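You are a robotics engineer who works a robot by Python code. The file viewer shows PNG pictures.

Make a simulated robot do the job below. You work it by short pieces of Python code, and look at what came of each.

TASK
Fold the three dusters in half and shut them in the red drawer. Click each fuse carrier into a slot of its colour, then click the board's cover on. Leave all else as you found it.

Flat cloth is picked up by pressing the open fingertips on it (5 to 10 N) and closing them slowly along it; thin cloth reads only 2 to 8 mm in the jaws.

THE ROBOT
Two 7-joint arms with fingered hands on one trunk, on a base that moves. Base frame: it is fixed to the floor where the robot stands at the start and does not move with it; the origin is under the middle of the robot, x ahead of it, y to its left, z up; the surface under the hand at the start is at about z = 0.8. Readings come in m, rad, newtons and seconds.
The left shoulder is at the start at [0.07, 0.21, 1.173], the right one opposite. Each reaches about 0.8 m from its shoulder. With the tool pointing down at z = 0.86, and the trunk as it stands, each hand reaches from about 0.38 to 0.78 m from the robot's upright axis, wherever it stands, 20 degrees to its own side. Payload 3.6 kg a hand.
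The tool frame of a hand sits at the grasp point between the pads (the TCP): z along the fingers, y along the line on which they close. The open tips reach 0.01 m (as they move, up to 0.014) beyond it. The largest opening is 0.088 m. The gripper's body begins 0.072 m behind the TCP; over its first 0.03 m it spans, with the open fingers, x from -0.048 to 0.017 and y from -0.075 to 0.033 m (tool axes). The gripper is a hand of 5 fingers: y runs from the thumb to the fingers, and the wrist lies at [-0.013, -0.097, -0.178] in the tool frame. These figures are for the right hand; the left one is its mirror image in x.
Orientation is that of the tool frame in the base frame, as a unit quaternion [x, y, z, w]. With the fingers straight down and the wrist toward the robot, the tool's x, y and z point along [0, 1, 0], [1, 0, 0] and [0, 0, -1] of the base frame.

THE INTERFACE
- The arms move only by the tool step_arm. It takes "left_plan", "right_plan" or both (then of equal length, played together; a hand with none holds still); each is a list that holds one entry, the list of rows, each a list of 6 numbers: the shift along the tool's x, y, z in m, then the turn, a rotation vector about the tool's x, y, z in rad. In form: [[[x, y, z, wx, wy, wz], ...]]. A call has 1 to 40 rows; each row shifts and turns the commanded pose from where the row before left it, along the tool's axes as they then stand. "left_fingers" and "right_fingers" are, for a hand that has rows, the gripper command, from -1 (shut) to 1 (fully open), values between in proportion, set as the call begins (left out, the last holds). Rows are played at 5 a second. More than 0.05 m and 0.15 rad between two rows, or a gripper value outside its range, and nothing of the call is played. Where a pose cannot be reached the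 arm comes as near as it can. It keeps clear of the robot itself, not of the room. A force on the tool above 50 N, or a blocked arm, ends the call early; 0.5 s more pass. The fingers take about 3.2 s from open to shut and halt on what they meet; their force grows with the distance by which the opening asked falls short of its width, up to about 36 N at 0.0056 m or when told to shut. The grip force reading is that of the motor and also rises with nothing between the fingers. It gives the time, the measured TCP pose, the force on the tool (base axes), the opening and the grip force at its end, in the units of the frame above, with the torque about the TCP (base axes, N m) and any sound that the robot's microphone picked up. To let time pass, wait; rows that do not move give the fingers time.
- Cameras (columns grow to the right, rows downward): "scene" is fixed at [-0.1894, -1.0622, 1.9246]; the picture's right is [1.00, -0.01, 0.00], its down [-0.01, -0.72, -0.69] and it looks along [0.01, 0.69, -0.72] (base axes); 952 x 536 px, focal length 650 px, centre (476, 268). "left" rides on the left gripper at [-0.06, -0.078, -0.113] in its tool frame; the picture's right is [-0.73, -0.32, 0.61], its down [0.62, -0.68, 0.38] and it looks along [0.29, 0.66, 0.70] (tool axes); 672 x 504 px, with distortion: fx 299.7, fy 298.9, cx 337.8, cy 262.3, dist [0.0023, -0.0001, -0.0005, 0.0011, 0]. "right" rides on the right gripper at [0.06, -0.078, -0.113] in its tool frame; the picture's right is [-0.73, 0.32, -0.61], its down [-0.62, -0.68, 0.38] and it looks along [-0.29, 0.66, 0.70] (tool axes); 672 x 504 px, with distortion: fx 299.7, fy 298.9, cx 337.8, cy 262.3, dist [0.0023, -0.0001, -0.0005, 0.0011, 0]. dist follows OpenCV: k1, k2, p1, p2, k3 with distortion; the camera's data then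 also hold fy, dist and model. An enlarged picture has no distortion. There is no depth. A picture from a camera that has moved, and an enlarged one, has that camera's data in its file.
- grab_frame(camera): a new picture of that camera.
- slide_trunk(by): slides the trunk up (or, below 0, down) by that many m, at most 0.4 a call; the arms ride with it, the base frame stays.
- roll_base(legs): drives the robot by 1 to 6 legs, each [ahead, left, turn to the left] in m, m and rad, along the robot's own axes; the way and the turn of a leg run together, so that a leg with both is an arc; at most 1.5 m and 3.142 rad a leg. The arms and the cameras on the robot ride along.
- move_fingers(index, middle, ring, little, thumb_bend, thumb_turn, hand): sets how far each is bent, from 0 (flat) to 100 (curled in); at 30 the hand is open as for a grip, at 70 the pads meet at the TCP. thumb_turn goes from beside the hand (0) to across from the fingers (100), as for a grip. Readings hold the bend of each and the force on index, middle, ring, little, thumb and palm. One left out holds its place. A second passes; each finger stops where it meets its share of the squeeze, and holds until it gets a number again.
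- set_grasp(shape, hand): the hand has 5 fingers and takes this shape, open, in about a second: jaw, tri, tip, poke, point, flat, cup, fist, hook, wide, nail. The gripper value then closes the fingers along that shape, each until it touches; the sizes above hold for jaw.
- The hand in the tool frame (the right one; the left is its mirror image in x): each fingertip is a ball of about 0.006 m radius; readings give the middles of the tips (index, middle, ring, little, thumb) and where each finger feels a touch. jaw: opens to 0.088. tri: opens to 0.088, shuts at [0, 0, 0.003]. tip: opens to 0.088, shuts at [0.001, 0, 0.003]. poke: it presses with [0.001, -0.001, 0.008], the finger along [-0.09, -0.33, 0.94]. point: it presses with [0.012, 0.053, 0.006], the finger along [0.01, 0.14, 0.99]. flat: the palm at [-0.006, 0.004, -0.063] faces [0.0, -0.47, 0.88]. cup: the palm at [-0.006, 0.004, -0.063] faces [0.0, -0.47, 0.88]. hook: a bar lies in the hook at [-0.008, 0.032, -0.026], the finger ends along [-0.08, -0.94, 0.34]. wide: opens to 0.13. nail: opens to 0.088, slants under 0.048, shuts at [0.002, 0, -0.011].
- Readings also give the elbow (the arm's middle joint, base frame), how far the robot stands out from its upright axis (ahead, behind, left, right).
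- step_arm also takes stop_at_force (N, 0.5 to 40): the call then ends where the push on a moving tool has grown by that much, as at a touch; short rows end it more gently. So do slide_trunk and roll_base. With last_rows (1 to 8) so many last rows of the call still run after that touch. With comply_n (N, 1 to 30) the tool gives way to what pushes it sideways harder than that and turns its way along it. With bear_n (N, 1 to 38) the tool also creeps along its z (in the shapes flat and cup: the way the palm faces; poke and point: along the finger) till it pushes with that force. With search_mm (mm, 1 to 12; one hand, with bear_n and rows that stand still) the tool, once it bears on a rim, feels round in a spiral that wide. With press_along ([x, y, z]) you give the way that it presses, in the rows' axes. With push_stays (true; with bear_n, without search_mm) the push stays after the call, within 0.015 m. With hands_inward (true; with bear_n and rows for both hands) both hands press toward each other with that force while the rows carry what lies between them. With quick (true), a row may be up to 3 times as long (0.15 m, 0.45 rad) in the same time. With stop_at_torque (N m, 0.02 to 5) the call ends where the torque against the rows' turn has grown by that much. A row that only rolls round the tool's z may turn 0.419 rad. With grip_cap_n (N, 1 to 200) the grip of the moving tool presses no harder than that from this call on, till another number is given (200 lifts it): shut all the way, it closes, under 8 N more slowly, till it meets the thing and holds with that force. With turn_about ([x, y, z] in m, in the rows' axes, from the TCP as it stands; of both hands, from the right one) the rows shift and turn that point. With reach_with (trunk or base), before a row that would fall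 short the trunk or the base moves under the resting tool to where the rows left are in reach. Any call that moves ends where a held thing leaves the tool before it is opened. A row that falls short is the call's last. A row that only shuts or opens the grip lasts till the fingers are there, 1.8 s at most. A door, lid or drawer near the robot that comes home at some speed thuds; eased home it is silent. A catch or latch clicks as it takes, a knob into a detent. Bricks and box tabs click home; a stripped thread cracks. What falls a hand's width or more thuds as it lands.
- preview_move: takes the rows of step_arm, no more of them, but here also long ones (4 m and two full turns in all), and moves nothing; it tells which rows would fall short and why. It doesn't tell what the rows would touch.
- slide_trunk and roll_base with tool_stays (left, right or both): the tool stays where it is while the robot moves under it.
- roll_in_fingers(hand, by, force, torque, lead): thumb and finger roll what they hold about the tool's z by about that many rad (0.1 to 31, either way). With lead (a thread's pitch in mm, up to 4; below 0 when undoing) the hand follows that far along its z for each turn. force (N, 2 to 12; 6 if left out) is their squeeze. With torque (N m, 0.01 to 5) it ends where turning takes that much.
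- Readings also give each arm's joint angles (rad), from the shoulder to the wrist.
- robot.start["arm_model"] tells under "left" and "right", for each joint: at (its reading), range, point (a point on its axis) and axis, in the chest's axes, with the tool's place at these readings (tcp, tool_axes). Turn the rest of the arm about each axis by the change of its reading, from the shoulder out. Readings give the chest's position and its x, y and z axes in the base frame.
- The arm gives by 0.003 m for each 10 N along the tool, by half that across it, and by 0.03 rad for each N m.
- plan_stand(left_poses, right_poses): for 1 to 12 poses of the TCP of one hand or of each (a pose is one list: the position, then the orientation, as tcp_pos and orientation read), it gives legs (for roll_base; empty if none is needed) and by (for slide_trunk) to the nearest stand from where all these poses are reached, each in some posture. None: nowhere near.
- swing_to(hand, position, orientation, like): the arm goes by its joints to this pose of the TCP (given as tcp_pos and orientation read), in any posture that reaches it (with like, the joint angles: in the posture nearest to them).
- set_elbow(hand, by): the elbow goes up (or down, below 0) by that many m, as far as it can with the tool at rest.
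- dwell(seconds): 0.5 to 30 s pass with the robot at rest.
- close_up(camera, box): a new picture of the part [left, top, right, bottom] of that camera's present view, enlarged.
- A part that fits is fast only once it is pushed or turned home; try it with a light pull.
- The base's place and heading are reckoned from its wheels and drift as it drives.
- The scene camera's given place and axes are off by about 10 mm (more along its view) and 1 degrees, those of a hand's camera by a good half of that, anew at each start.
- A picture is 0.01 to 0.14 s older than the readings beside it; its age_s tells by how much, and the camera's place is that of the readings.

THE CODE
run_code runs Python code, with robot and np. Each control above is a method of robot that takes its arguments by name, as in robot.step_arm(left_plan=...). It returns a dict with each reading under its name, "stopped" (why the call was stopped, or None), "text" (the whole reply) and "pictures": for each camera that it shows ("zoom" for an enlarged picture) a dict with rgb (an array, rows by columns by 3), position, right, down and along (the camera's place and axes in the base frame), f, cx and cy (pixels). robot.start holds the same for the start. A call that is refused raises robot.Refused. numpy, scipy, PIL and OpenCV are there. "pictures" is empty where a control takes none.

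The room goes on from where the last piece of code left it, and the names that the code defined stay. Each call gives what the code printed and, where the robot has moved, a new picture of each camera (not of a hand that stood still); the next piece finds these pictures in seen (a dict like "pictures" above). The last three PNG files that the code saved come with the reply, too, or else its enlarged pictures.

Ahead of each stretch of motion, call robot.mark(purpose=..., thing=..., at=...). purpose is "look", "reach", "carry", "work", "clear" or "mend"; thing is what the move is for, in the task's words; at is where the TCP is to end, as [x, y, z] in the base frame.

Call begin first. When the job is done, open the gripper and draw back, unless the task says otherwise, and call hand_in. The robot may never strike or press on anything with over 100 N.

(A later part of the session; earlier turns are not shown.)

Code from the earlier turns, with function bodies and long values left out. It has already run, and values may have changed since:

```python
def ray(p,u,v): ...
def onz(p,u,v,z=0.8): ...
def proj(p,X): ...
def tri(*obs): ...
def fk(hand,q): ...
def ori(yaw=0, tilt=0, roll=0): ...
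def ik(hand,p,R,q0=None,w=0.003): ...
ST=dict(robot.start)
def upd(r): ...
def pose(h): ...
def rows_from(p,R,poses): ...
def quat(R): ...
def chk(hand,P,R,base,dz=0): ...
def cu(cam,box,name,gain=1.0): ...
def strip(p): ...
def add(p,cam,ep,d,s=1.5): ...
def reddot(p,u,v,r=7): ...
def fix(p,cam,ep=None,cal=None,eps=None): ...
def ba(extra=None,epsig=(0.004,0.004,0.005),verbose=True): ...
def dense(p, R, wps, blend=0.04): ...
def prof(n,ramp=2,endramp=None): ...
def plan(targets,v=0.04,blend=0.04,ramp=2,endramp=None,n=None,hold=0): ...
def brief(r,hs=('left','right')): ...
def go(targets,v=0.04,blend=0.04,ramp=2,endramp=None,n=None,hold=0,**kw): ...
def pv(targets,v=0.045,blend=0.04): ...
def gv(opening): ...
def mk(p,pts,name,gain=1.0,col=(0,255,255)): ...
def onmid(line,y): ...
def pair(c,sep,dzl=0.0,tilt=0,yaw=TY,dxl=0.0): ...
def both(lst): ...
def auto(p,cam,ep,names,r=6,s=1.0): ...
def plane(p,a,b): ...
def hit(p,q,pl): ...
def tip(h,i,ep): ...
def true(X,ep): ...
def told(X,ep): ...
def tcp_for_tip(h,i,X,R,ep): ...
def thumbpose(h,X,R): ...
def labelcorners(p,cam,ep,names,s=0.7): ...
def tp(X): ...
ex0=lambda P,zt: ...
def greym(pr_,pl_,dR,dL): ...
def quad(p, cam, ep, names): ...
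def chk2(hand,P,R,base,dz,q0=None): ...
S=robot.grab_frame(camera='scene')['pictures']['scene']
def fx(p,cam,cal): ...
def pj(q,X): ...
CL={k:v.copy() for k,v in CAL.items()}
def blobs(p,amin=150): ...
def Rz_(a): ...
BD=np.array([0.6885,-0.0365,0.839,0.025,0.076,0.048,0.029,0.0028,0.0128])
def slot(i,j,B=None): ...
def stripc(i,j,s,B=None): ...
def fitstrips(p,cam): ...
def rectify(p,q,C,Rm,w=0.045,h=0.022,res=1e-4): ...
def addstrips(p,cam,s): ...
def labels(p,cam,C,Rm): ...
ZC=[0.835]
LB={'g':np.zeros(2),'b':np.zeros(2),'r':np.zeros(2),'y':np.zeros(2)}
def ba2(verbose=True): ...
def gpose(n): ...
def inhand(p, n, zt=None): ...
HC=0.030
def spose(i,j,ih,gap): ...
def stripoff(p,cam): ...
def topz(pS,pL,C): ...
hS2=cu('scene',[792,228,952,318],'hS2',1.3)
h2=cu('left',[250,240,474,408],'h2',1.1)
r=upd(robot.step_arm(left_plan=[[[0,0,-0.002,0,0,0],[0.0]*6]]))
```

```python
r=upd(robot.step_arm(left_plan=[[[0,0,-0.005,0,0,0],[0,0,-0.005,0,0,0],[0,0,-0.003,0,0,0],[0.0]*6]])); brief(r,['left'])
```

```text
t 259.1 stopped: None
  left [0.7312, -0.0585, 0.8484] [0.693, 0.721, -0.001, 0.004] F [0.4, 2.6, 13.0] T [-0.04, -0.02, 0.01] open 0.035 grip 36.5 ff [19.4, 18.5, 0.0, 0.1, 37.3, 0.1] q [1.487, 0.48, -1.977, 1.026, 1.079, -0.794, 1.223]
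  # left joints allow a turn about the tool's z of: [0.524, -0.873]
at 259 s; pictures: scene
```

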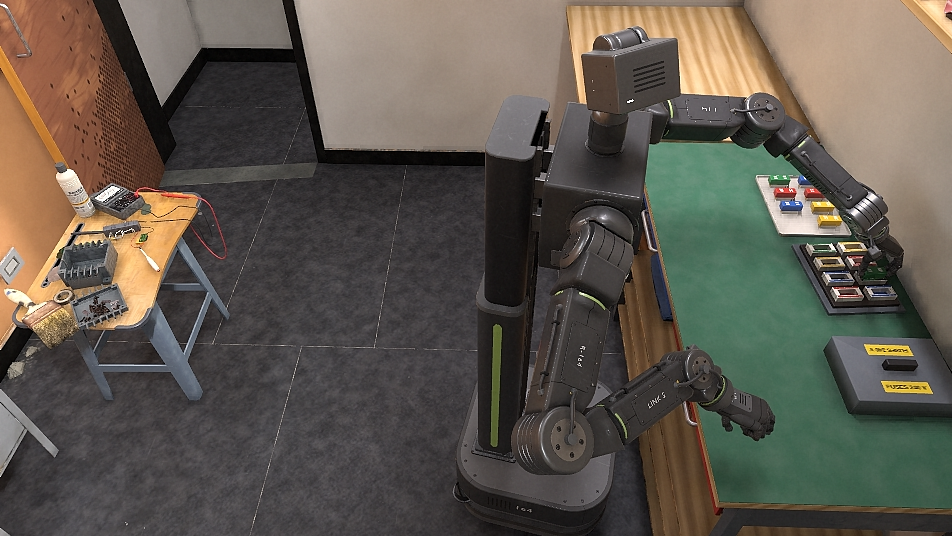

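```python
r=upd(robot.step_arm(left_plan=[[[0,0,-0.005,0,0,0],[0,0,-0.005,0,0,0],[0,0,-0.002,0,0,0],[0.0]*6]])); brief(r,['left'])
hS2=cu('scene',[792,228,952,318],'hS2',1.3)
h2=robot.close_up(camera='left',box=[250,240,474,408])['pictures']['zoom']
topz(hS2,h2,slot(1,2)+[0,0,0.018]); print(ST['left_fingertips'])
```

```text
t 260.0 stopped: None
  left [0.7309, -0.0584, 0.85] [0.693, 0.721, -0.002, 0.001] F [1.3, 1.7, -8.9] T [-0.07, -0.09, 0.01] open 0.035 grip 35.9 ff [18.8, 17.1, 0.0, 0.0, 34.6, 0.1] q [1.497, 0.492, -1.976, 1.059, 1.066, -0.812, 1.236]
  # left joints allow a turn about the tool's z of: [0.524, -0.873]
A (array([ 0.7176, -0.0586,  0.8539]), [0.0001, 0.0001])
B (array([ 0.7426, -0.0567,  0.8535]), [0.0001, 0.0001])
[[-0.0082, 0.0271, 0.003], [0.0079, 0.027, 0.0029], [0.0208, -0.0042, -0.0553], [0.0303, -0.0048, -0.0591], [0.0009, -0.0312, 0.0025]]
at 260 s; pictures: scene, hS2.png
```

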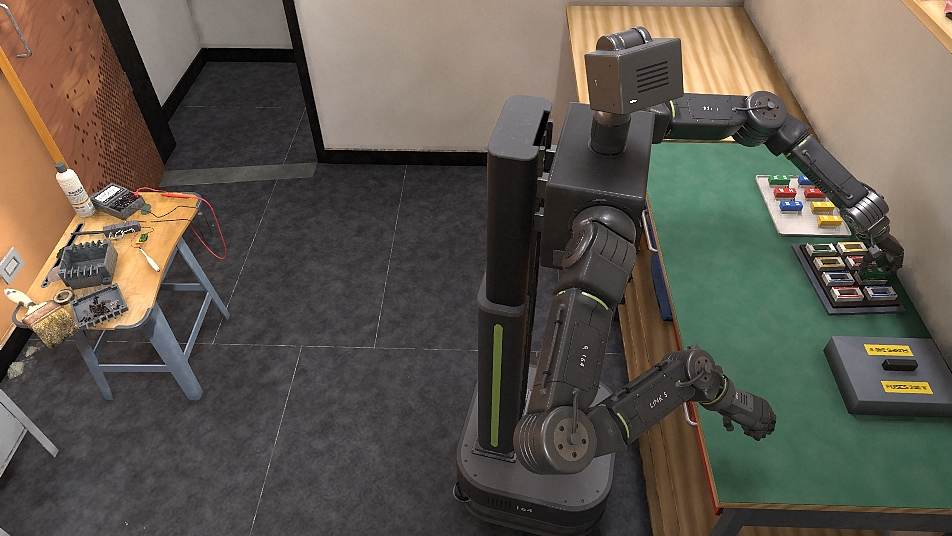

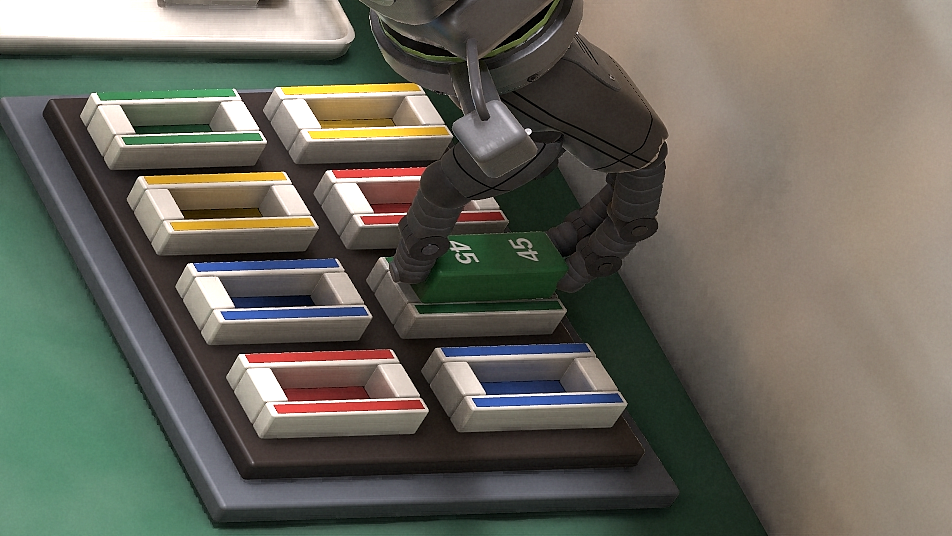

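```python
CN={'g':'green','b':'blue','r':'red','y':'yellow'}
def release(thing,op=0.062):
    P,R=pose('left'); robot.mark(purpose='clear',thing=thing,at=P.tolist())
    r=upd(robot.step_arm(left_plan=[[[0.0]*6]],left_fingers=gv(op))); brief(r,['left'])
def reach(n):
    P,R=pose('left'); Pg,Rg=gpose(n); robot.mark(purpose='reach',thing=CN[n[0]]+' fuse carrier',at=Pg.tolist())
    r=go({'left':[(np.r_[P[:2],0.888],R),(np.r_[Pg[:2],0.878],Rg),(Pg,Rg)]},v=0.042,blend=0.018,endramp=3,left_fingers=gv(0.065))
    P,R=pose('left'); print('  grasp error',(P-Pg)*1000); return r['stopped'] is None and np.linalg.norm(P-Pg)<0.0025 and np.linalg.norm(ST['left_contact_force'])<3
def grip():
    r=upd(robot.step_arm(left_plan=[[[0.0]*6]],left_fingers=-1)); brief(r,['left']); print(ST['left_fingertips'],ST['left_touch'])
    ff=ST['left_finger forces']; return min(ff[0],ff[1])>8 and ff[4]>25
release('green fuse carrier')
if reach('yF2'):
    print(grip())
    g1=cu('left',[250,240,474,408],'g1',1.1); ih=inhand(g1,'yF2')
```

```text
t 262.1 stopped: None
  left [0.7296, -0.0587, 0.8512] [0.693, 0.721, -0.002, 0.001] F [0.4, 0.5, 0.0] T [-0.08, 0.06, -0.04] open 0.0616 grip 0.0 ff [0.0, 0.0, 0.0, 0.1, 0.1, 0.1] q [1.496, 0.492, -1.972, 1.054, 1.072, -0.81, 1.229]
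  # left_mean force: [0.9, 0.83, -1.64]
  # right_mean force: [0.11, 0.03, 1.22]
  # left joints allow a turn about the tool's z of: [0.524, -0.873]
t 264.6 stopped: None
  left [0.717, 0.1449, 0.8344] [0.725, 0.689, 0.001, -0.001] F [0.1, 0.5, 0.2] T [-0.07, 0.03, -0.01] open 0.0642 grip 0.0 ff [0.1, 0.0, 0.1, 0.0, 0.1, 0.0] q [1.477, 0.941, -1.995, 1.173, 1.222, -0.541, 0.778]
  # left joints allow a turn about the tool's z of: [0.0, -1.571]
  grasp error [0.7938 1.374  3.8572]
at 265 s; pictures: scene, left
```

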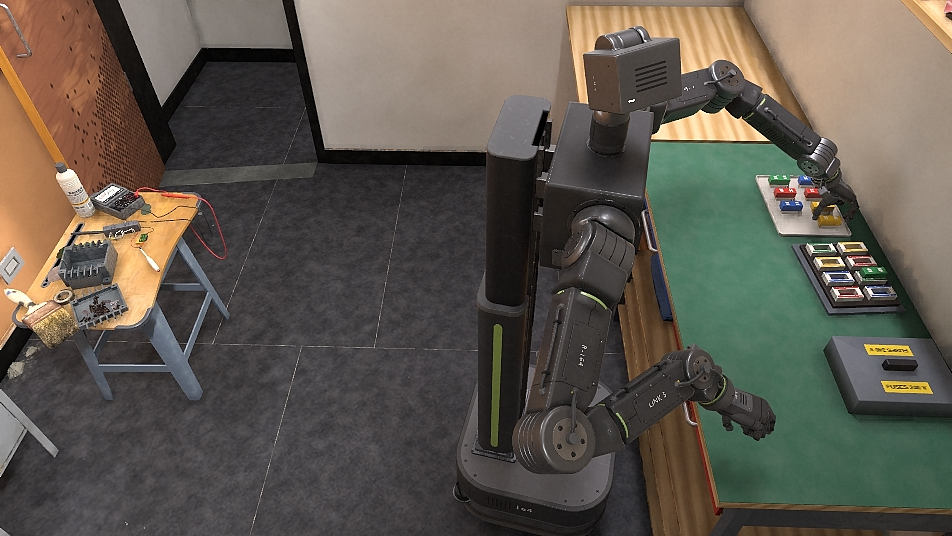

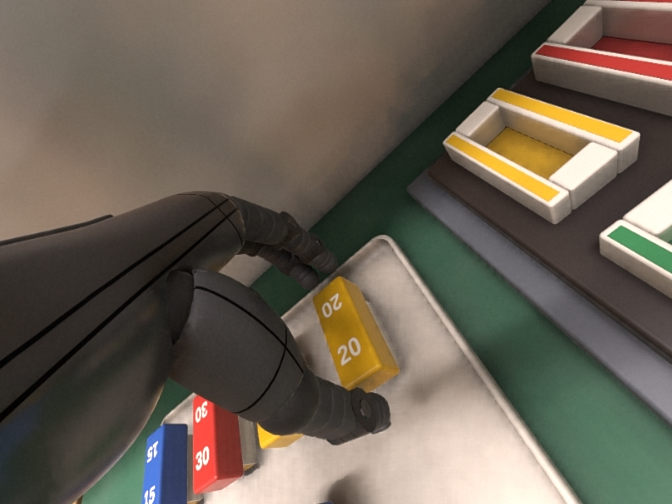

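```python
def grip(n):
    P,R=pose('left'); Pg,Rg=gpose(n); rows=[[0.0]*6]
    if np.linalg.norm(P-Pg)>0.0012: rows=rows_from(P,R,[(Pg,Rg)])+[[0.0]*6]*5
    r=upd(robot.step_arm(left_plan=[rows],left_fingers=-1)); brief(r,['left']); print(ST['left_fingertips'],ST['left_touch'])
    ff=ST['left_finger forces']; return min(ff[0],ff[1])>8 and ff[4]>25
print(grip('yF2'))
g1=cu('left',[250,240,474,408],'g1',1.1); P,R=pose('left'); zt=P[2]-ZC[0]; ih=inhand(g1,'yF2',zt)
```

```text
t 266.4 stopped: None
  left [0.7161, 0.1433, 0.8302] [0.725, 0.689, 0.001, -0.001] F [0.1, 0.7, -0.1] T [-0.13, 0.04, -0.05] open 0.0357 grip 35.8 ff [18.2, 16.9, 0.0, 0.0, 35.3, 0.0] q [1.468, 0.937, -1.995, 1.171, 1.211, -0.534, 0.792]
  # left_mean force: [0.3, 0.83, -0.08]
  # right_mean force: [-0.04, -0.22, 1.14]
  # left joints allow a turn about the tool's z of: [0.0, -1.396]
[[-0.0054, 0.0292, 0.0029], [0.008, 0.0294, 0.0033], [0.0211, -0.0056, -0.0509], [0.0304, -0.0059, -0.0571], [0.0005, -0.0294, 0.0027]] [[-0.0065, 0.0257, 0.0027], [0.0079, 0.0261, 0.0032], None, None, [-0.0005, -0.026, 0.0031]]
True
in hand [ 0.0006 -0.0001 -0.0048] yaw 0.0229 len ratio 1.0091
at 266 s; pictures: scene, left, g1.png
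```

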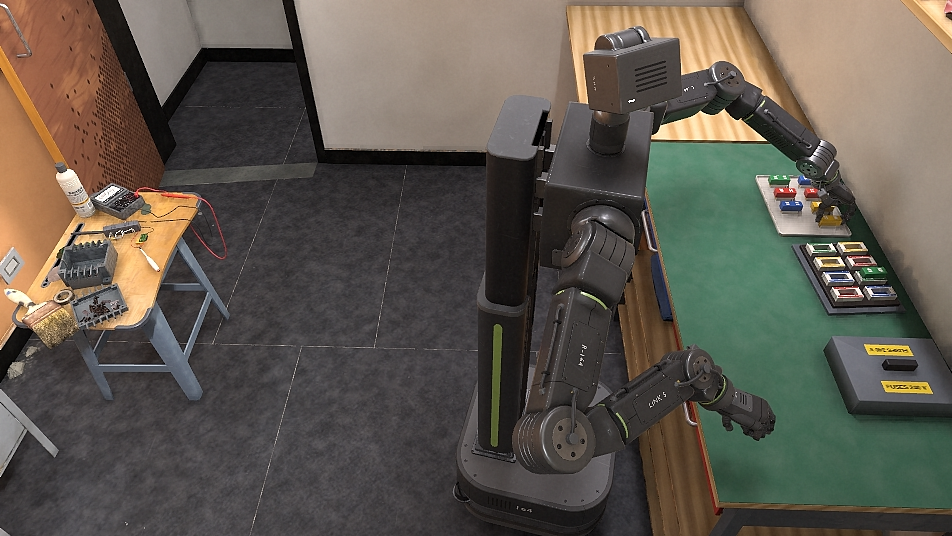

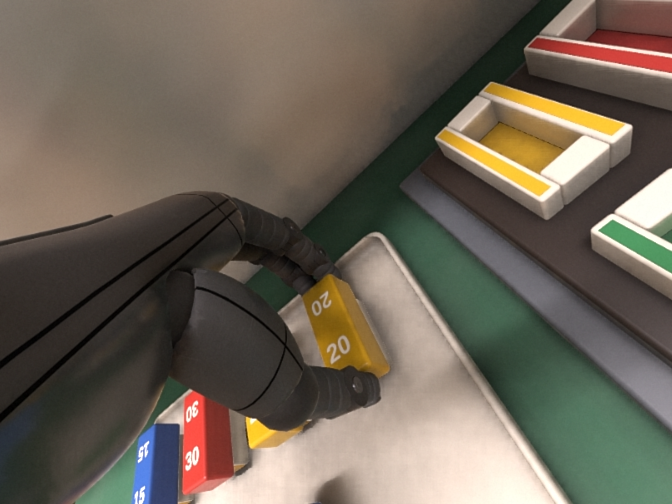

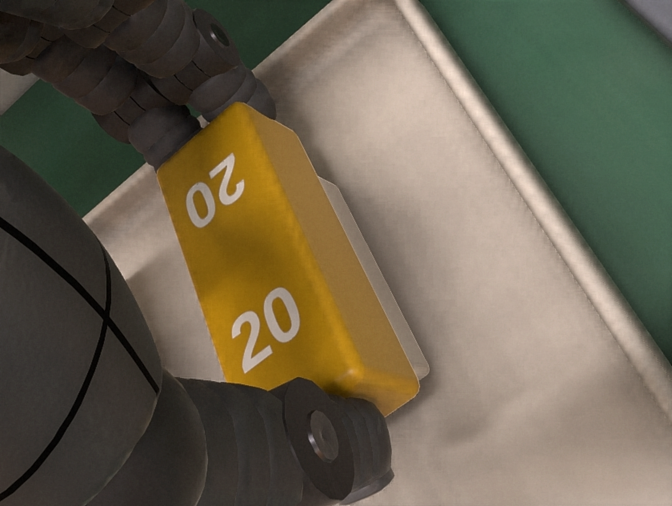

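```python
def carry(n,i,j,ih,zt=0.895):
    Ph,Rh=spose(i,j,ih,0.004); P,R=pose('left')
    robot.mark(purpose='carry',thing=CN[n[0]]+' fuse carrier',at=Ph.tolist())
    r=go({'left':[(np.r_[P[:2],zt],R),(np.r_[Ph[:2],zt],Rh),(Ph,Rh)]},v=0.042,blend=0.018,endramp=3)
    return r['stopped'] is None
def sbox(X):
    c=pj(fx(S,'scene',CL),X)[0]; l=int(min(c[0]-80,792)); return [l,int(c[1]-45),l+160,int(c[1]-45)+90]
def measure(n,i,j,zt):
    global hL,hSc
    hL=cu('left',[250,240,474,408],'hL',1.1); hSc=cu('scene',sbox(slot(i,j)+[0,0,0.015]),'hSc',1.3)
    ih=inhand(hL,n,zt); P,R=pose('left'); C=P+R@(ih[0] if ih else np.array([0,0,zt])); s=slot(i,j)
    qs=fx(hSc,'scene',CL); qc=fx(hL,'left',CL); oS=labels(hSc,'scene',C,Rz_(0.02)); oL=labels(hL,'left',C,Rz_(0.02))
    T={k:tri((qs,*oS[k][0]),(qc,*oL[k][0]))[0] for k in oS if k in oL}
    e1=C-s-[0,0,HC]; yw=np.arctan2(R[1,1],R[0,1])+(ih[1] if ih else 0)-BD[3]; print('hand-camera offset mm',e1*1000,'yaw',round(yw,4))
    es=[e1]
    for k in T:
        e=T[k]-(s+[0,0,HC]+Rz_(BD[3])@np.r_[LB[n[0]],0]*(1 if k=='B' else -1)); print('  tri',k,e*1000)
    if len(T)==2: es.append((T['A']+T['B'])/2-s-[0,0,HC])
    return np.mean(es,0),yw
if carry('yF2',1,0,ih,0.888): e,yw=measure('yF2',1,0,zt)
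```

```text
t 268.4 stopped: None
  left [0.7271, 0.0358, 0.8664] [0.707, 0.707, -0.003, 0.002] F [0.3, 0.2, -0.9] T [-0.06, 0.01, -0.02] open 0.0342 grip 36.6 ff [17.4, 18.7, 0.0, 0.0, 36.2, 0.1] q [1.531, 0.752, -1.958, 1.208, 1.093, -0.742, 1.066]
  # left joints allow a turn about the tool's z of: [0.349, -1.222]
in hand [ 0.0018  0.0003 -0.0048] yaw -0.0193 len ratio 1.0079
hand-camera offset mm [0.5403 0.3335 4.3808] yaw -0.0416
  tri A [0.0566 0.5776 4.9184]
  tri B [ 0.0768 -0.55    4.9577]
at 268 s; pictures: scene, left, hL.png, hSc.png
```

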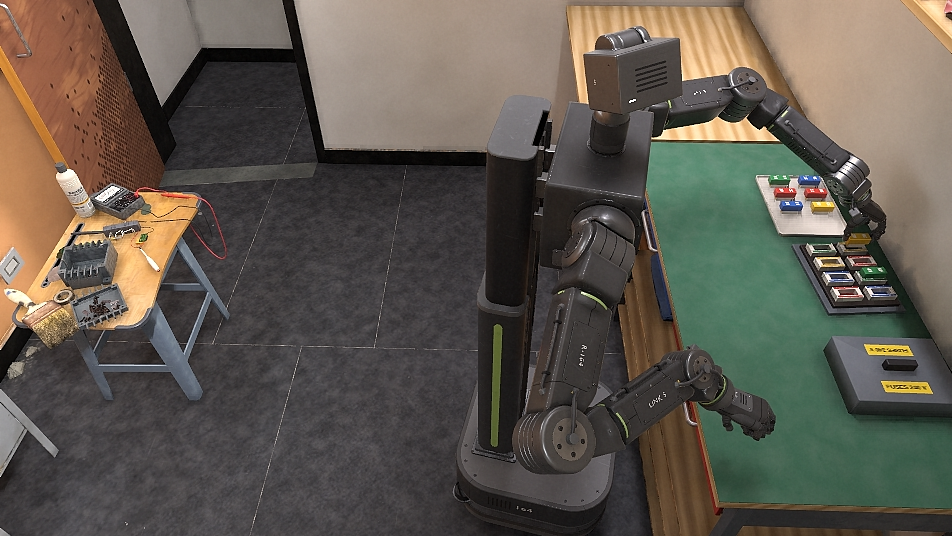

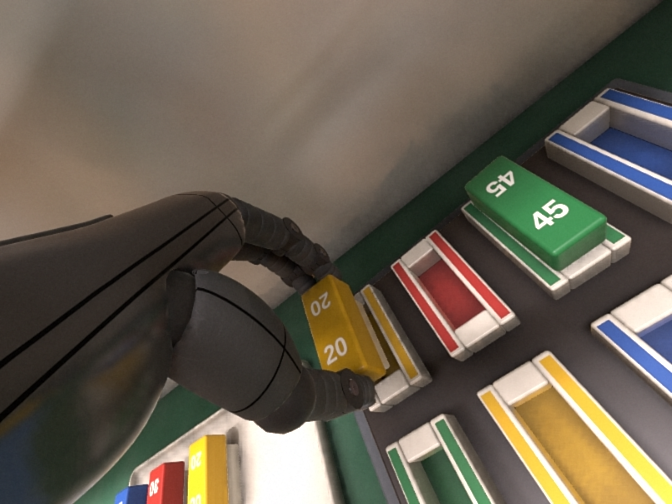

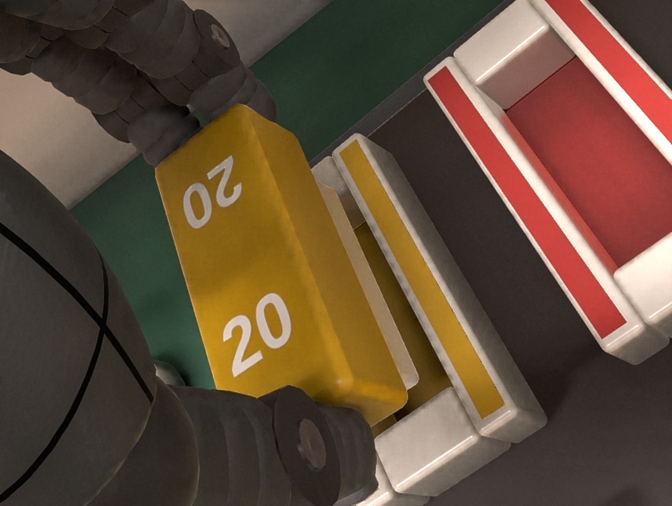

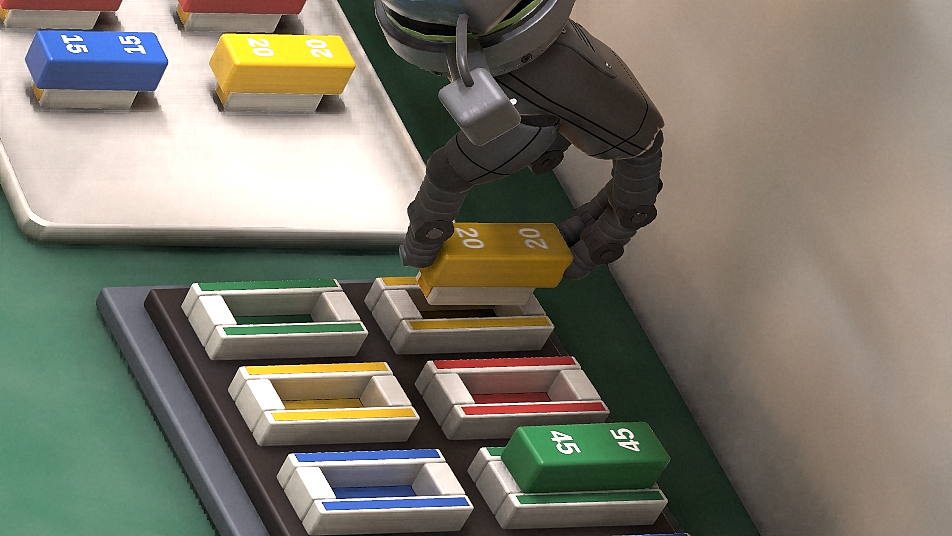

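```python
qs=fx(hSc,'scene',CL); qc=fx(hL,'left',CL)
for nm,a,b in (('near',(430,304),(417,383)),('far',(524,304),(327,186))):
    X,er=tri((qs,*a),(qc,*b)); print(nm,Rz_(-BD[3])@(X-slot(1,0)),er)
def enter(n,e,yw):
    P,R=pose('left'); R2=Rz_(-yw)@R; P1=P-np.r_[e[:2],0.001]; zend=P[2]-e[2]-0.0042
    robot.mark(purpose='work',thing=CN[n[0]]+' fuse carrier',at=[P1[0],P1[1],zend-0.008])
    way=[(P1,R2)]+[(np.r_[P1[:2],z],R2) for z in np.linspace(P1[2],zend,4)[1:]]
    r=upd(robot.step_arm(left_plan=[rows_from(P,R,way)],stop_at_force=8)); brief(r,['left'])
    P,R=pose('left'); print('  short of depth by',(P[2]-zend)*1000); return P[2]-zend<0.002
def press(nr=11):
    r=upd(robot.step_arm(left_plan=[[[0.0]*6]*nr],bear_n=38)); brief(r,['left']); return 'snap' in r['text'] or 'click' in r['text']
ok=enter('yF2',e,yw)
if ok: print(press())
hSc=cu('scene',sbox(slot(1,0)+[0,0,0.015]),'hSc',1.3)
```

```text
near [-0.0193 -0.006   0.0048] [0.0003, 0.0003]
far [ 0.02   -0.0071  0.0042] [0.0007, 0.0007]
t 269.8 stopped: None
  left [0.7272, 0.0358, 0.859] [0.693, 0.721, -0.003, 0.002] F [2.1, 0.5, 2.3] T [-0.08, 0.06, -0.01] open 0.0334 grip 36.1 ff [18.0, 19.4, 0.0, 0.0, 36.2, 0.0] q [1.538, 0.73, -2.0, 1.194, 1.084, -0.74, 1.136]
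  # left joints allow a turn about the tool's z of: [0.349, -1.222]
  short of depth by 1.4594216950798433
t 272.2 stopped: None
  left [0.7275, 0.0359, 0.8468] [0.691, 0.723, 0.001, 0.008] F [4.0, 6.6, 36.2] T [-0.07, 0.12, 0.01] open 0.0361 grip 36.0 ff [20.2, 20.5, 0.0, 0.1, 37.3, 0.0] q [1.491, 0.705, -1.986, 1.14, 1.063, -0.705, 1.145]
  # left_mean force: [2.58, 3.96, 23.72]
  # right_mean force: [0.21, 0.14, 1.19]
  # left joints allow a turn about the tool's z of: [0.349, -1.047]
  # heard: snap
True
at 272 s; pictures: scene, right, left, hSc.png
```

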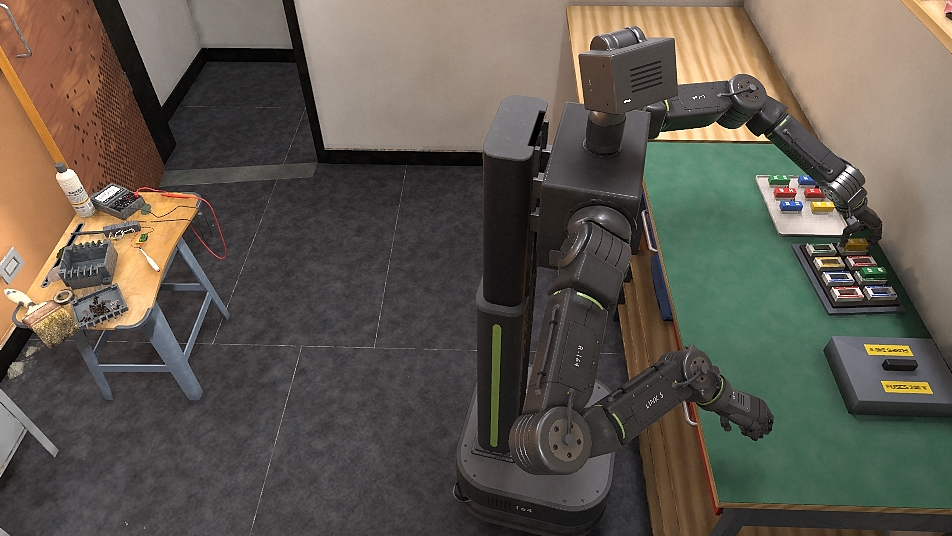

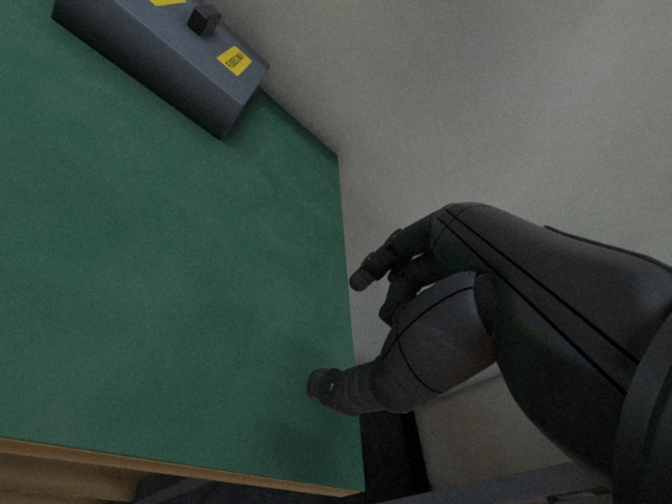

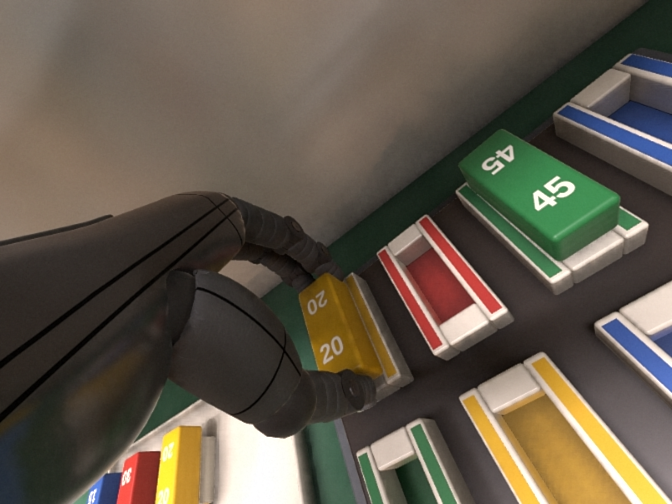

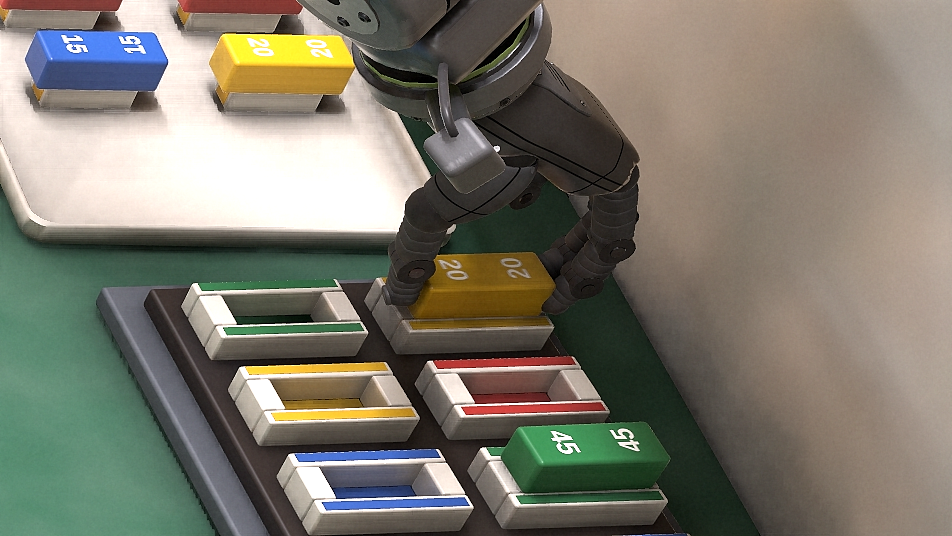

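```python
def pull(d=0.024):
    global CMDZ
    r=upd(robot.step_arm(left_plan=[[[0,0,-d*f,0,0,0] for f in (0.3,0.35,0.25,0.1,0)]])); brief(r,['left'])
    P,R=pose('left'); F=ST['left_contact_force'][2]; CMDZ=P[2]-F/1750
    return F<-1.5 and P[2]<0.853
def seated(n,i,j,name=None):
    p=robot.close_up(camera='scene',box=sbox(slot(i,j)+[0,0,0.015]))['pictures']['zoom']; q=fx(p,'scene',CL); C=slot(i,j)+[0,0,0.018]
    o=labels(p,'scene',C,Rz_(BD[3])); print('  seat',n,{k:np.round((onz(q,*v[0],C[2])-C-Rz_(BD[3])@np.r_[LB[n[0]],0]*(1 if k=='B' else -1))[:2]*1000,2).tolist() for k,v in o.items()})
def reach(n):
    P,R=pose('left'); Pg,Rg=gpose(n); robot.mark(purpose='reach',thing=CN[n[0]]+' fuse carrier',at=Pg.tolist())
    dz=np.array([0,0,CMDZ-P[2]])
    r=go({'left':[(np.r_[P[:2],0.888]-dz,R),(np.r_[Pg[:2],0.878]-dz,Rg),(Pg-dz,Rg)]},v=0.042,blend=0.018,endramp=3,left_fingers=gv(0.065))
    P,R=pose('left'); print('  grasp error',(P-Pg)*1000); return r['stopped'] is None and np.linalg.norm((P-Pg)[:2])<0.003 and abs((P-Pg)[2])<0.005 and np.linalg.norm(ST['left_contact_force'])<3
def fetch(prev,n,i,j,ztr=0.895):
    global zt,e,yw
    release(CN[prev[0]]+' fuse carrier')
    if not reach(n): return False
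    if not grip(n): return False
    P,R=pose('left'); zt=P[2]-ZC[0]; g=robot.close_up(camera='left',box=[250,240,474,408])['pictures']['zoom']; ih=inhand(g,n,zt)
    if ih is None: return False
    if not carry(n,i,j,(ih[0],ih[1]*0.3-0.007),ztr): return False
    e,yw=measure(n,i,j,zt); return True
ok=pull(); seated('yF2',1,0); seated('gN2',1,2)
if ok: print(fetch('yF2','bN',1,3))
```

```text
t 273.3 stopped: None
  left [0.7278, 0.0366, 0.8492] [0.693, 0.721, -0.002, 0.002] F [2.1, 2.1, -2.8] T [-0.08, -0.16, -0.05] open 0.0357 grip 35.8 ff [19.4, 17.7, 0.0, 0.1, 35.1, 0.0] q [1.506, 0.728, -1.976, 1.182, 1.056, -0.735, 1.141]
  # left joints allow a turn about the tool's z of: [0.349, -1.222]
  seat yF2 {'A': [0.13, 0.02], 'B': [0.19, 0.04]}
  seat gN2 {'A': [0.33, -0.07], 'B': [0.23, 0.23]}
t 275.0 stopped: None
  left [0.7268, 0.0357, 0.8514] [0.693, 0.721, -0.002, 0.001] F [0.4, 0.9, -0.1] T [-0.11, 0.04, -0.08] open 0.0604 grip 0.0 ff [0.0, 0.0, 0.1, 0.0, 0.0, 0.0] q [1.508, 0.728, -1.974, 1.183, 1.061, -0.738, 1.136]
  # left_mean force: [1.56, 1.42, -1.31]
  # right_mean force: [0.12, 0.51, 1.72]
  # left joints allow a turn about the tool's z of: [0.349, -1.222]
t 277.3 stopped: None
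  left [0.6384, 0.2019, 0.8307] [0.724, 0.69, 0.0, 0.001] F [0.7, 0.6, 0.3] T [-0.08, 0.08, -0.04] open 0.0635 grip 0.0 ff [0.0, 0.0, 0.0, 0.1, 0.0, 0.2] q [1.553, 1.248, -2.093, 1.531, 0.979, -0.525, 0.951]
  # left joints allow a turn about the tool's z of: [0.175, -1.92]
  grasp error [-0.5764  0.2364  0.1572]
t 279.0 stopped: None
  left [0.6386, 0.2018, 0.8307] [0.723, 0.691, 0.0, 0.001] F [0.5, 0.2, 0.7] T [-0.06, 0.07, -0.01] open 0.0365 grip 36.5 ff [17.1, 17.5, 0.0, 0.0, 34.4, 0.0] q [1.555, 1.246, -2.094, 1.529, 0.981, -0.527, 0.951]
  # left_mean force: [0.5, 0.48, 0.32]
  # right_mean force: [0.25, 0.25, 1.34]
  # left joints allow a turn about the tool's z of: [0.175, -1.92]
[[-0.007, 0.0285, 0.0028], [0.007, 0.0291, 0.0026], [0.0211, -0.006, -0.0508], [0.0299, -0.0065, -0.0556], [0.0021, -0.0292, 0.0028]] [[-0.0076, 0.0262, 0.0031], [0.007, 0.026, 0.0025], None, None, [0.0012, -0.0263, 0.0034]]
in hand [ 0.0001  0.0007 -0.0043] yaw -0.0043 len ratio 1.0097
t 282.8 stopped: None
  left [0.7289, -0.1072, 0.8659] [0.698, 0.716, 0.003, -0.002] F [0.7, 0.5, -0.7] T [-0.09, 0.05, -0.02] open 0.0361 grip 35.6 ff [18.1, 17.5, 0.0, 0.0, 35.5, 0.0] q [1.491, 0.379, -1.918, 0.979, 1.075, -0.883, 1.211]
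  # left joints allow a turn about the tool's z of: [1.047, -0.698]
in hand [-0.0004  0.0006 -0.0043] yaw 0.0131 len ratio 1.0084
hand-camera offset mm [-0.4991 -0.8184  3.3922] yaw 0.0162
  tri A [ 0.5088 -0.2182  1.7158]
  tri B [1.5703 0.9272 0.8569]
True
at 283 s; pictures: scene, right, left, hL.png, hSc.png
```

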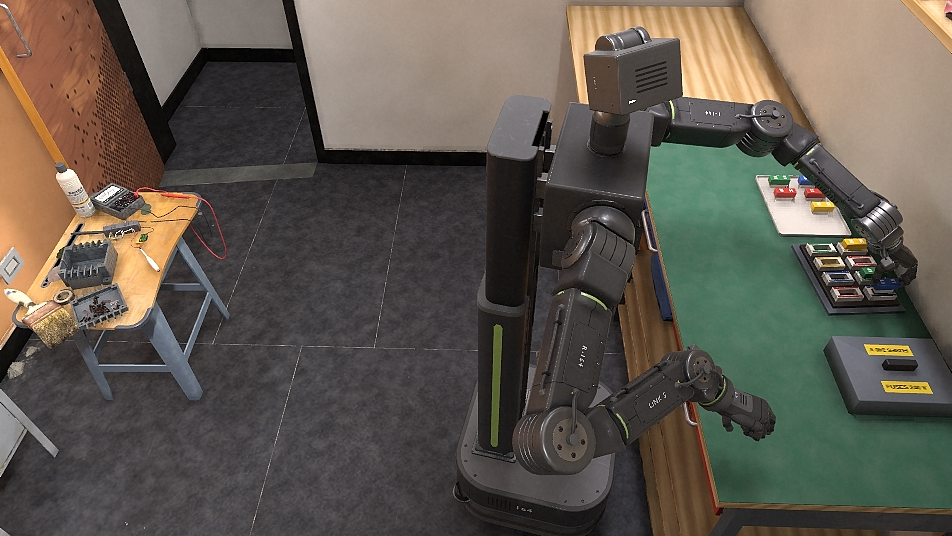

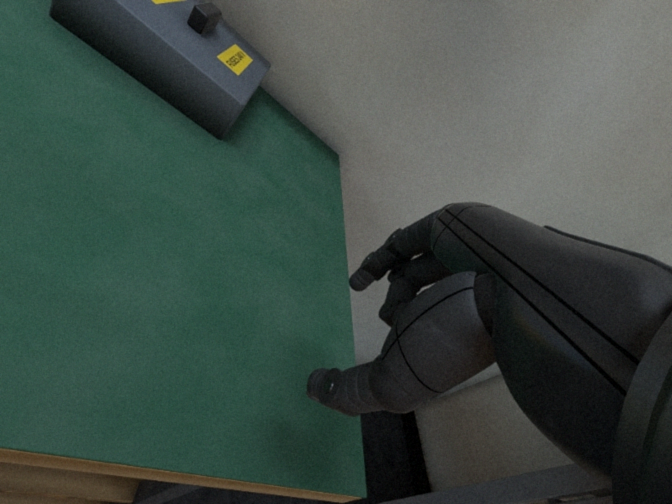

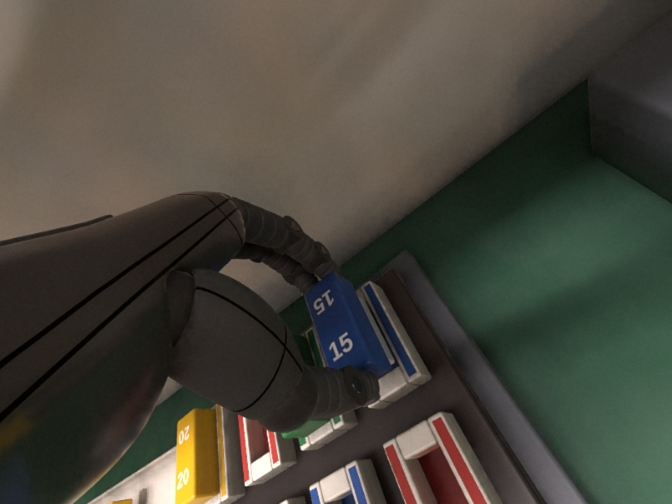

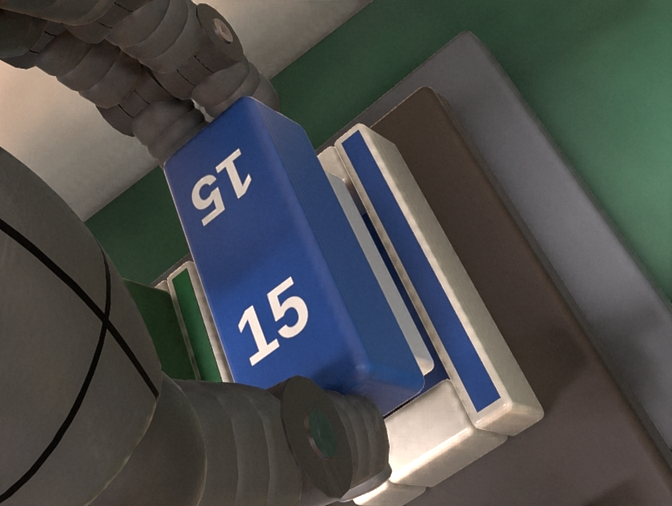

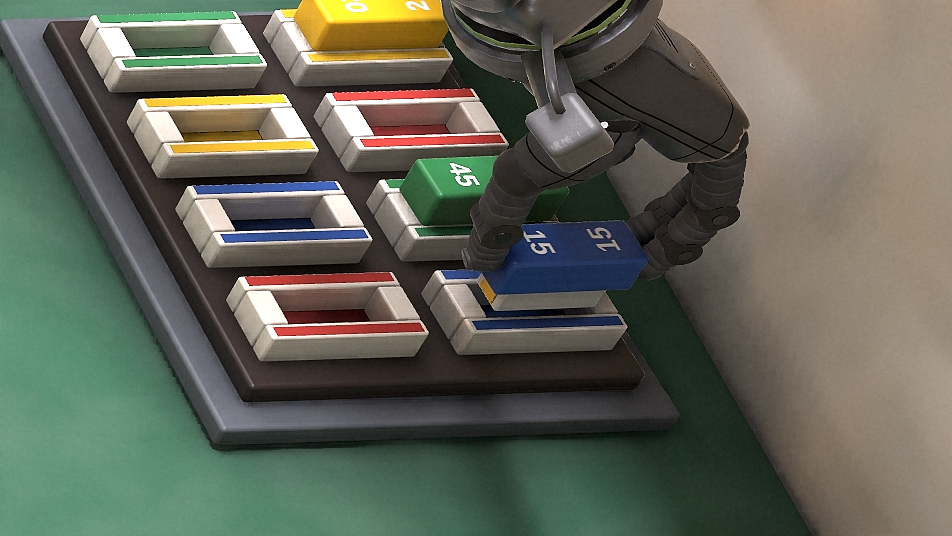

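```python
def offsets(n,i,j,zt):
    ih=inhand(hL,n,zt); P,R=pose('left'); C=P+R@(ih[0] if ih else np.array([0,0,zt])); s=slot(i,j); es=[]; ys=[]
    e1=C-s-[0,0,HC]
    if ih:
        so=[o for o in stripoff(hL,'left') if np.linalg.norm(o)<0.002]
        if so: e1[:2]-=np.mean(so,0)
        es.append(e1[:2]); ys.append(np.arctan2(R[1,1],R[0,1])+ih[1]-BD[3])
    q=fx(hSc,'scene',CL); o=labels(hSc,'scene',C,Rz_(0.02)); T={k:onz(q,*v[0],C[2]) for k,v in o.items()}
    E=[(T[k]-s-Rz_(BD[3])@np.r_[LB[n[0]],0]*(1 if k=='B' else -1))[:2]-[0.0002,0.0] for k in T]
    if E: es.append(np.mean(E,0))
    if len(E)==2: ys.append((E[1][1]-E[0][1])/0.0248)
    print('offsets mm',np.array(es)*1000,'yaw',np.round(ys,4),'gap',e1[2]*1000)
    return np.r_[np.mean(es,0),e1[2]],float(np.mean(ys))
def measure(n,i,j,zt):
    global hL,hSc
    hL=cu('left',[250,240,474,408],'hL',1.1); hSc=cu('scene',sbox(slot(i,j)+[0,0,0.015]),'hSc',1.3)
    return offsets(n,i,j,zt)
e,yw=offsets('bN',1,3,zt)
# predicted base corners against the pictures
P,R=pose('left'); s=slot(1,3)
for p,cam in ((hL,'left'),(hSc,'scene')):
    print(cam,pj(fx(p,cam,CL),[s+e+Rz_(BD[3]+yw)@np.array([a,-0.0078,0.0005]) for a in (-0.0192,0.0192)]))
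```

```text
in hand [-0.0004  0.0006 -0.0043] yaw 0.0131 len ratio 1.0084
  strip (1, 3, -1) [0.17 0.58]
offsets mm [[-0.6708 -1.3992]
 [-0.938  -1.6515]] yaw [0.0162 0.0208] gap 3.3922277837673818
left [[440.0822 362.9639]
 [344.6024 178.7142]]
scene [[495.7064 310.8667]
 [595.1175 306.19  ]]
at 283 s; pictures: none, as the robot has not moved
```

```python
def insert(n,i,j,e,yw,roll=0.0006):
    if not enter(n,e+[0,roll,0],yw): return False
    if not press(): 
        print('no snap'); return False
    ok=pull(0.0245 if i else 0.022); seated(n,i,j); return ok
ok=insert('bN',1,3,e,yw); print(ok)
hSc=cu('scene',sbox(slot(1,2)+[0,0,0.015]),'hSc',1.3)
```

```text
t 283.9 stopped: None
  left [0.7292, -0.1066, 0.8606] [0.703, 0.711, 0.001, -0.001] F [1.6, -0.2, 2.4] T [-0.06, 0.12, 0.02] open 0.0342 grip 35.4 ff [17.5, 19.0, 0.1, 0.1, 35.9, 0.1] q [1.478, 0.38, -1.915, 0.97, 1.075, -0.86, 1.194]
  # left joints allow a turn about the tool's z of: [1.047, -0.698]
  short of depth by 2.2922277837673644
False
at 284 s; pictures: scene, left, hSc.png
```

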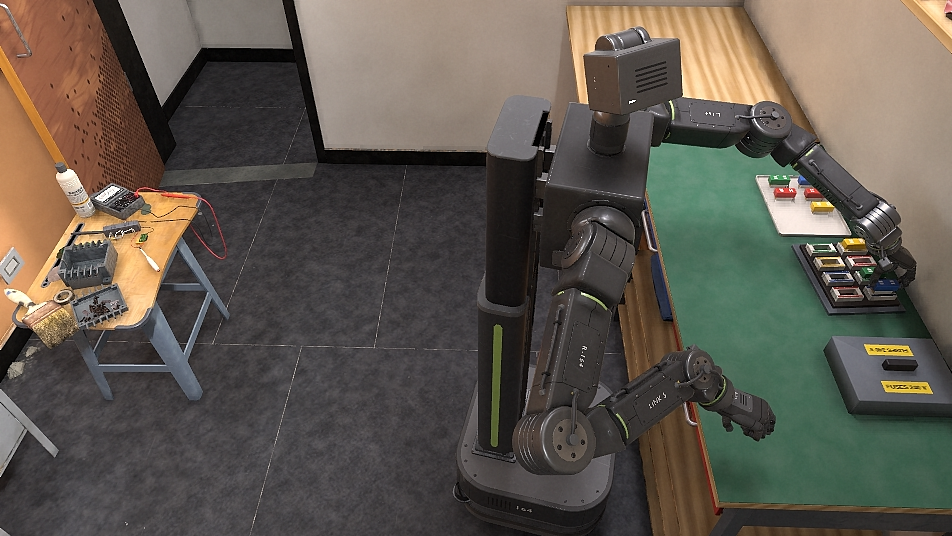

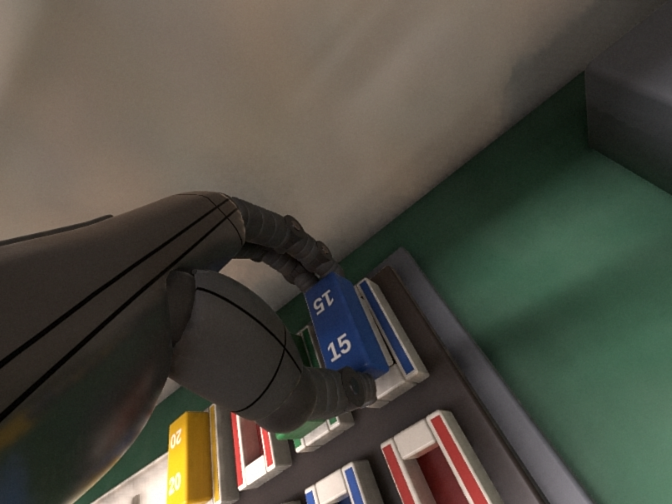

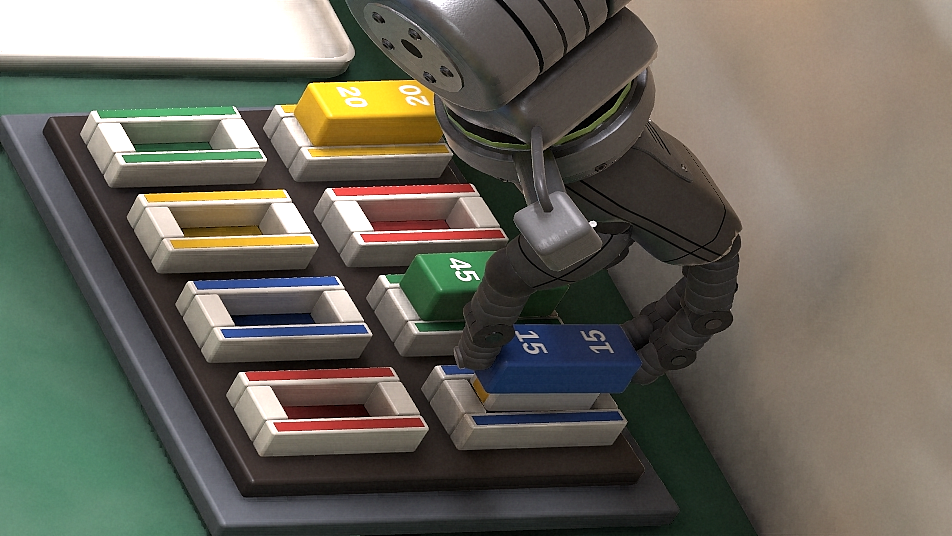

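```python
e2,yw2=measure('bN',1,3,zt)
z_=cu('left',[325,275,445,395+0],'z_',1.5) if False else cu('left',[310,275,470,395],'z_',1.6)
```

```text
in hand [ 0.0001  0.0007 -0.0043] yaw -0.0206 len ratio 1.0082
  strip (1, 3, -1) [-0.07  0.04]
offsets mm [[-0.1083  0.2347]
 [-0.3054  0.241 ]] yaw [-0.0316 -0.0338] gap -1.9055954030950673
at 284 s; pictures: hL.png, hSc.png, z_.png
```

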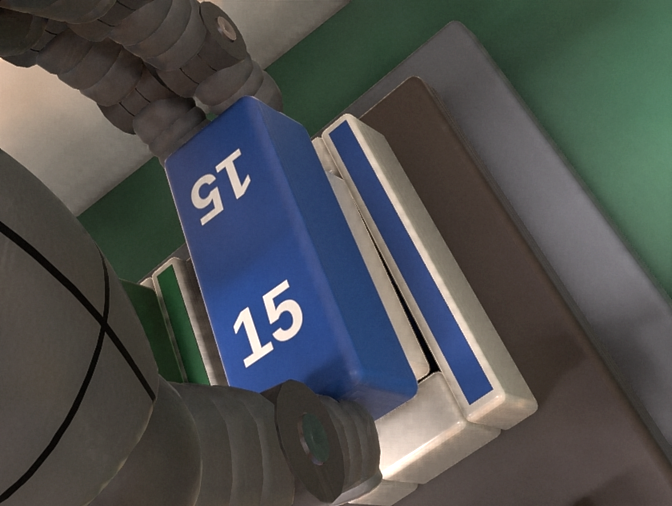

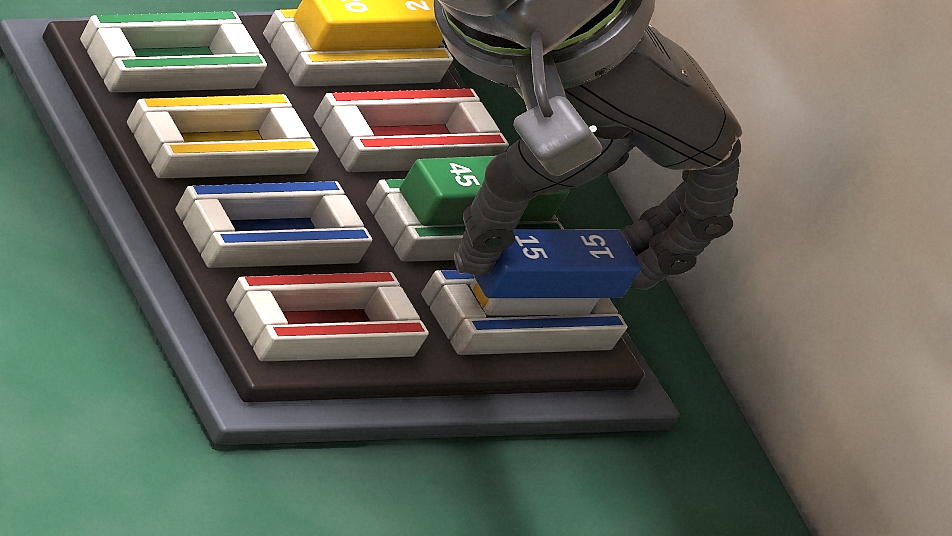

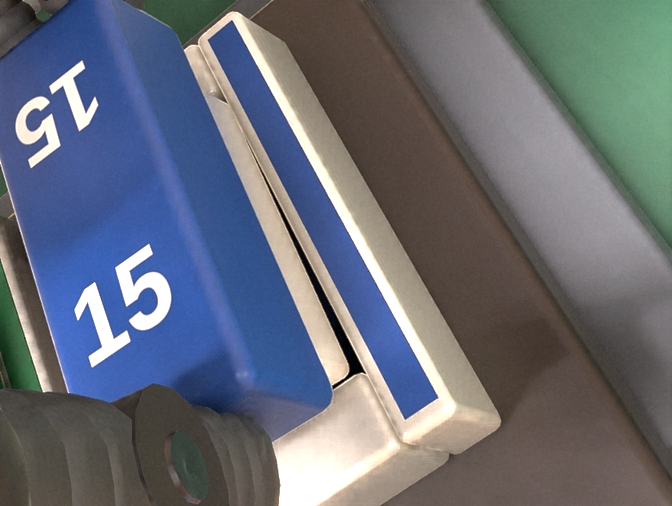

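```python
P,R=pose('left'); R2=Rz_(0.034)@R
way=[(P+[0,-0.0004,0.0],Rz_(0.02)@R),(P+[0.0001,-0.0005,-0.0005],R2),(P+[0.0001,-0.0005,-0.0015],R2)]
r=upd(robot.step_arm(left_plan=[rows_from(P,R,way)],stop_at_force=8)); brief(r,['left'])
P,R=pose('left')
if P[2]<0.8592:
    ok=press()
    if ok: ok=pull(0.026); seated('bN',1,3)
    print(ok)
hSc=cu('scene',sbox(slot(1,2)+[0,0,0.015]),'hSc',1.3)
```

```text
t 285.1 stopped: None
  left [0.7295, -0.1062, 0.8586] [0.691, 0.723, 0.001, -0.001] F [1.8, 0.6, 3.7] T [0.02, 0.13, 0.05] open 0.0338 grip 36.0 ff [18.1, 19.4, 0.1, 0.0, 36.9, 0.1] q [1.471, 0.365, -1.913, 0.951, 1.066, -0.88, 1.223]
  # left joints allow a turn about the tool's z of: [1.047, -0.698]
t 287.4 stopped: None
  left [0.7296, -0.1073, 0.8472] [0.691, 0.723, 0.004, 0.005] F [2.2, 2.4, 36.4] T [-0.13, 0.0, -0.09] open 0.0369 grip 36.0 ff [19.3, 20.1, 0.0, 0.0, 37.7, 0.0] q [1.431, 0.339, -1.901, 0.885, 1.051, -0.843, 1.213]
  # left_mean force: [1.87, 1.73, 24.2]
  # right_mean force: [-0.17, 0.5, 0.88]
  # left joints allow a turn about the tool's z of: [0.524, -0.524]
  # heard: snap
t 288.9 stopped: None
  left [0.73, -0.107, 0.8504] [0.691, 0.723, 0.001, 0.001] F [0.7, 0.2, -10.3] T [-0.16, 0.0, -0.11] open 0.0342 grip 35.8 ff [17.6, 17.2, 0.1, 0.1, 34.8, 0.0] q [1.45, 0.368, -1.89, 0.953, 1.033, -0.878, 1.234]
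  # left joints allow a turn about the tool's z of: [1.047, -0.698]
  seat bN {'A': [0.74, -0.25], 'B': [0.34, 0.59]}
True
at 289 s; pictures: scene, left, hSc.png
```

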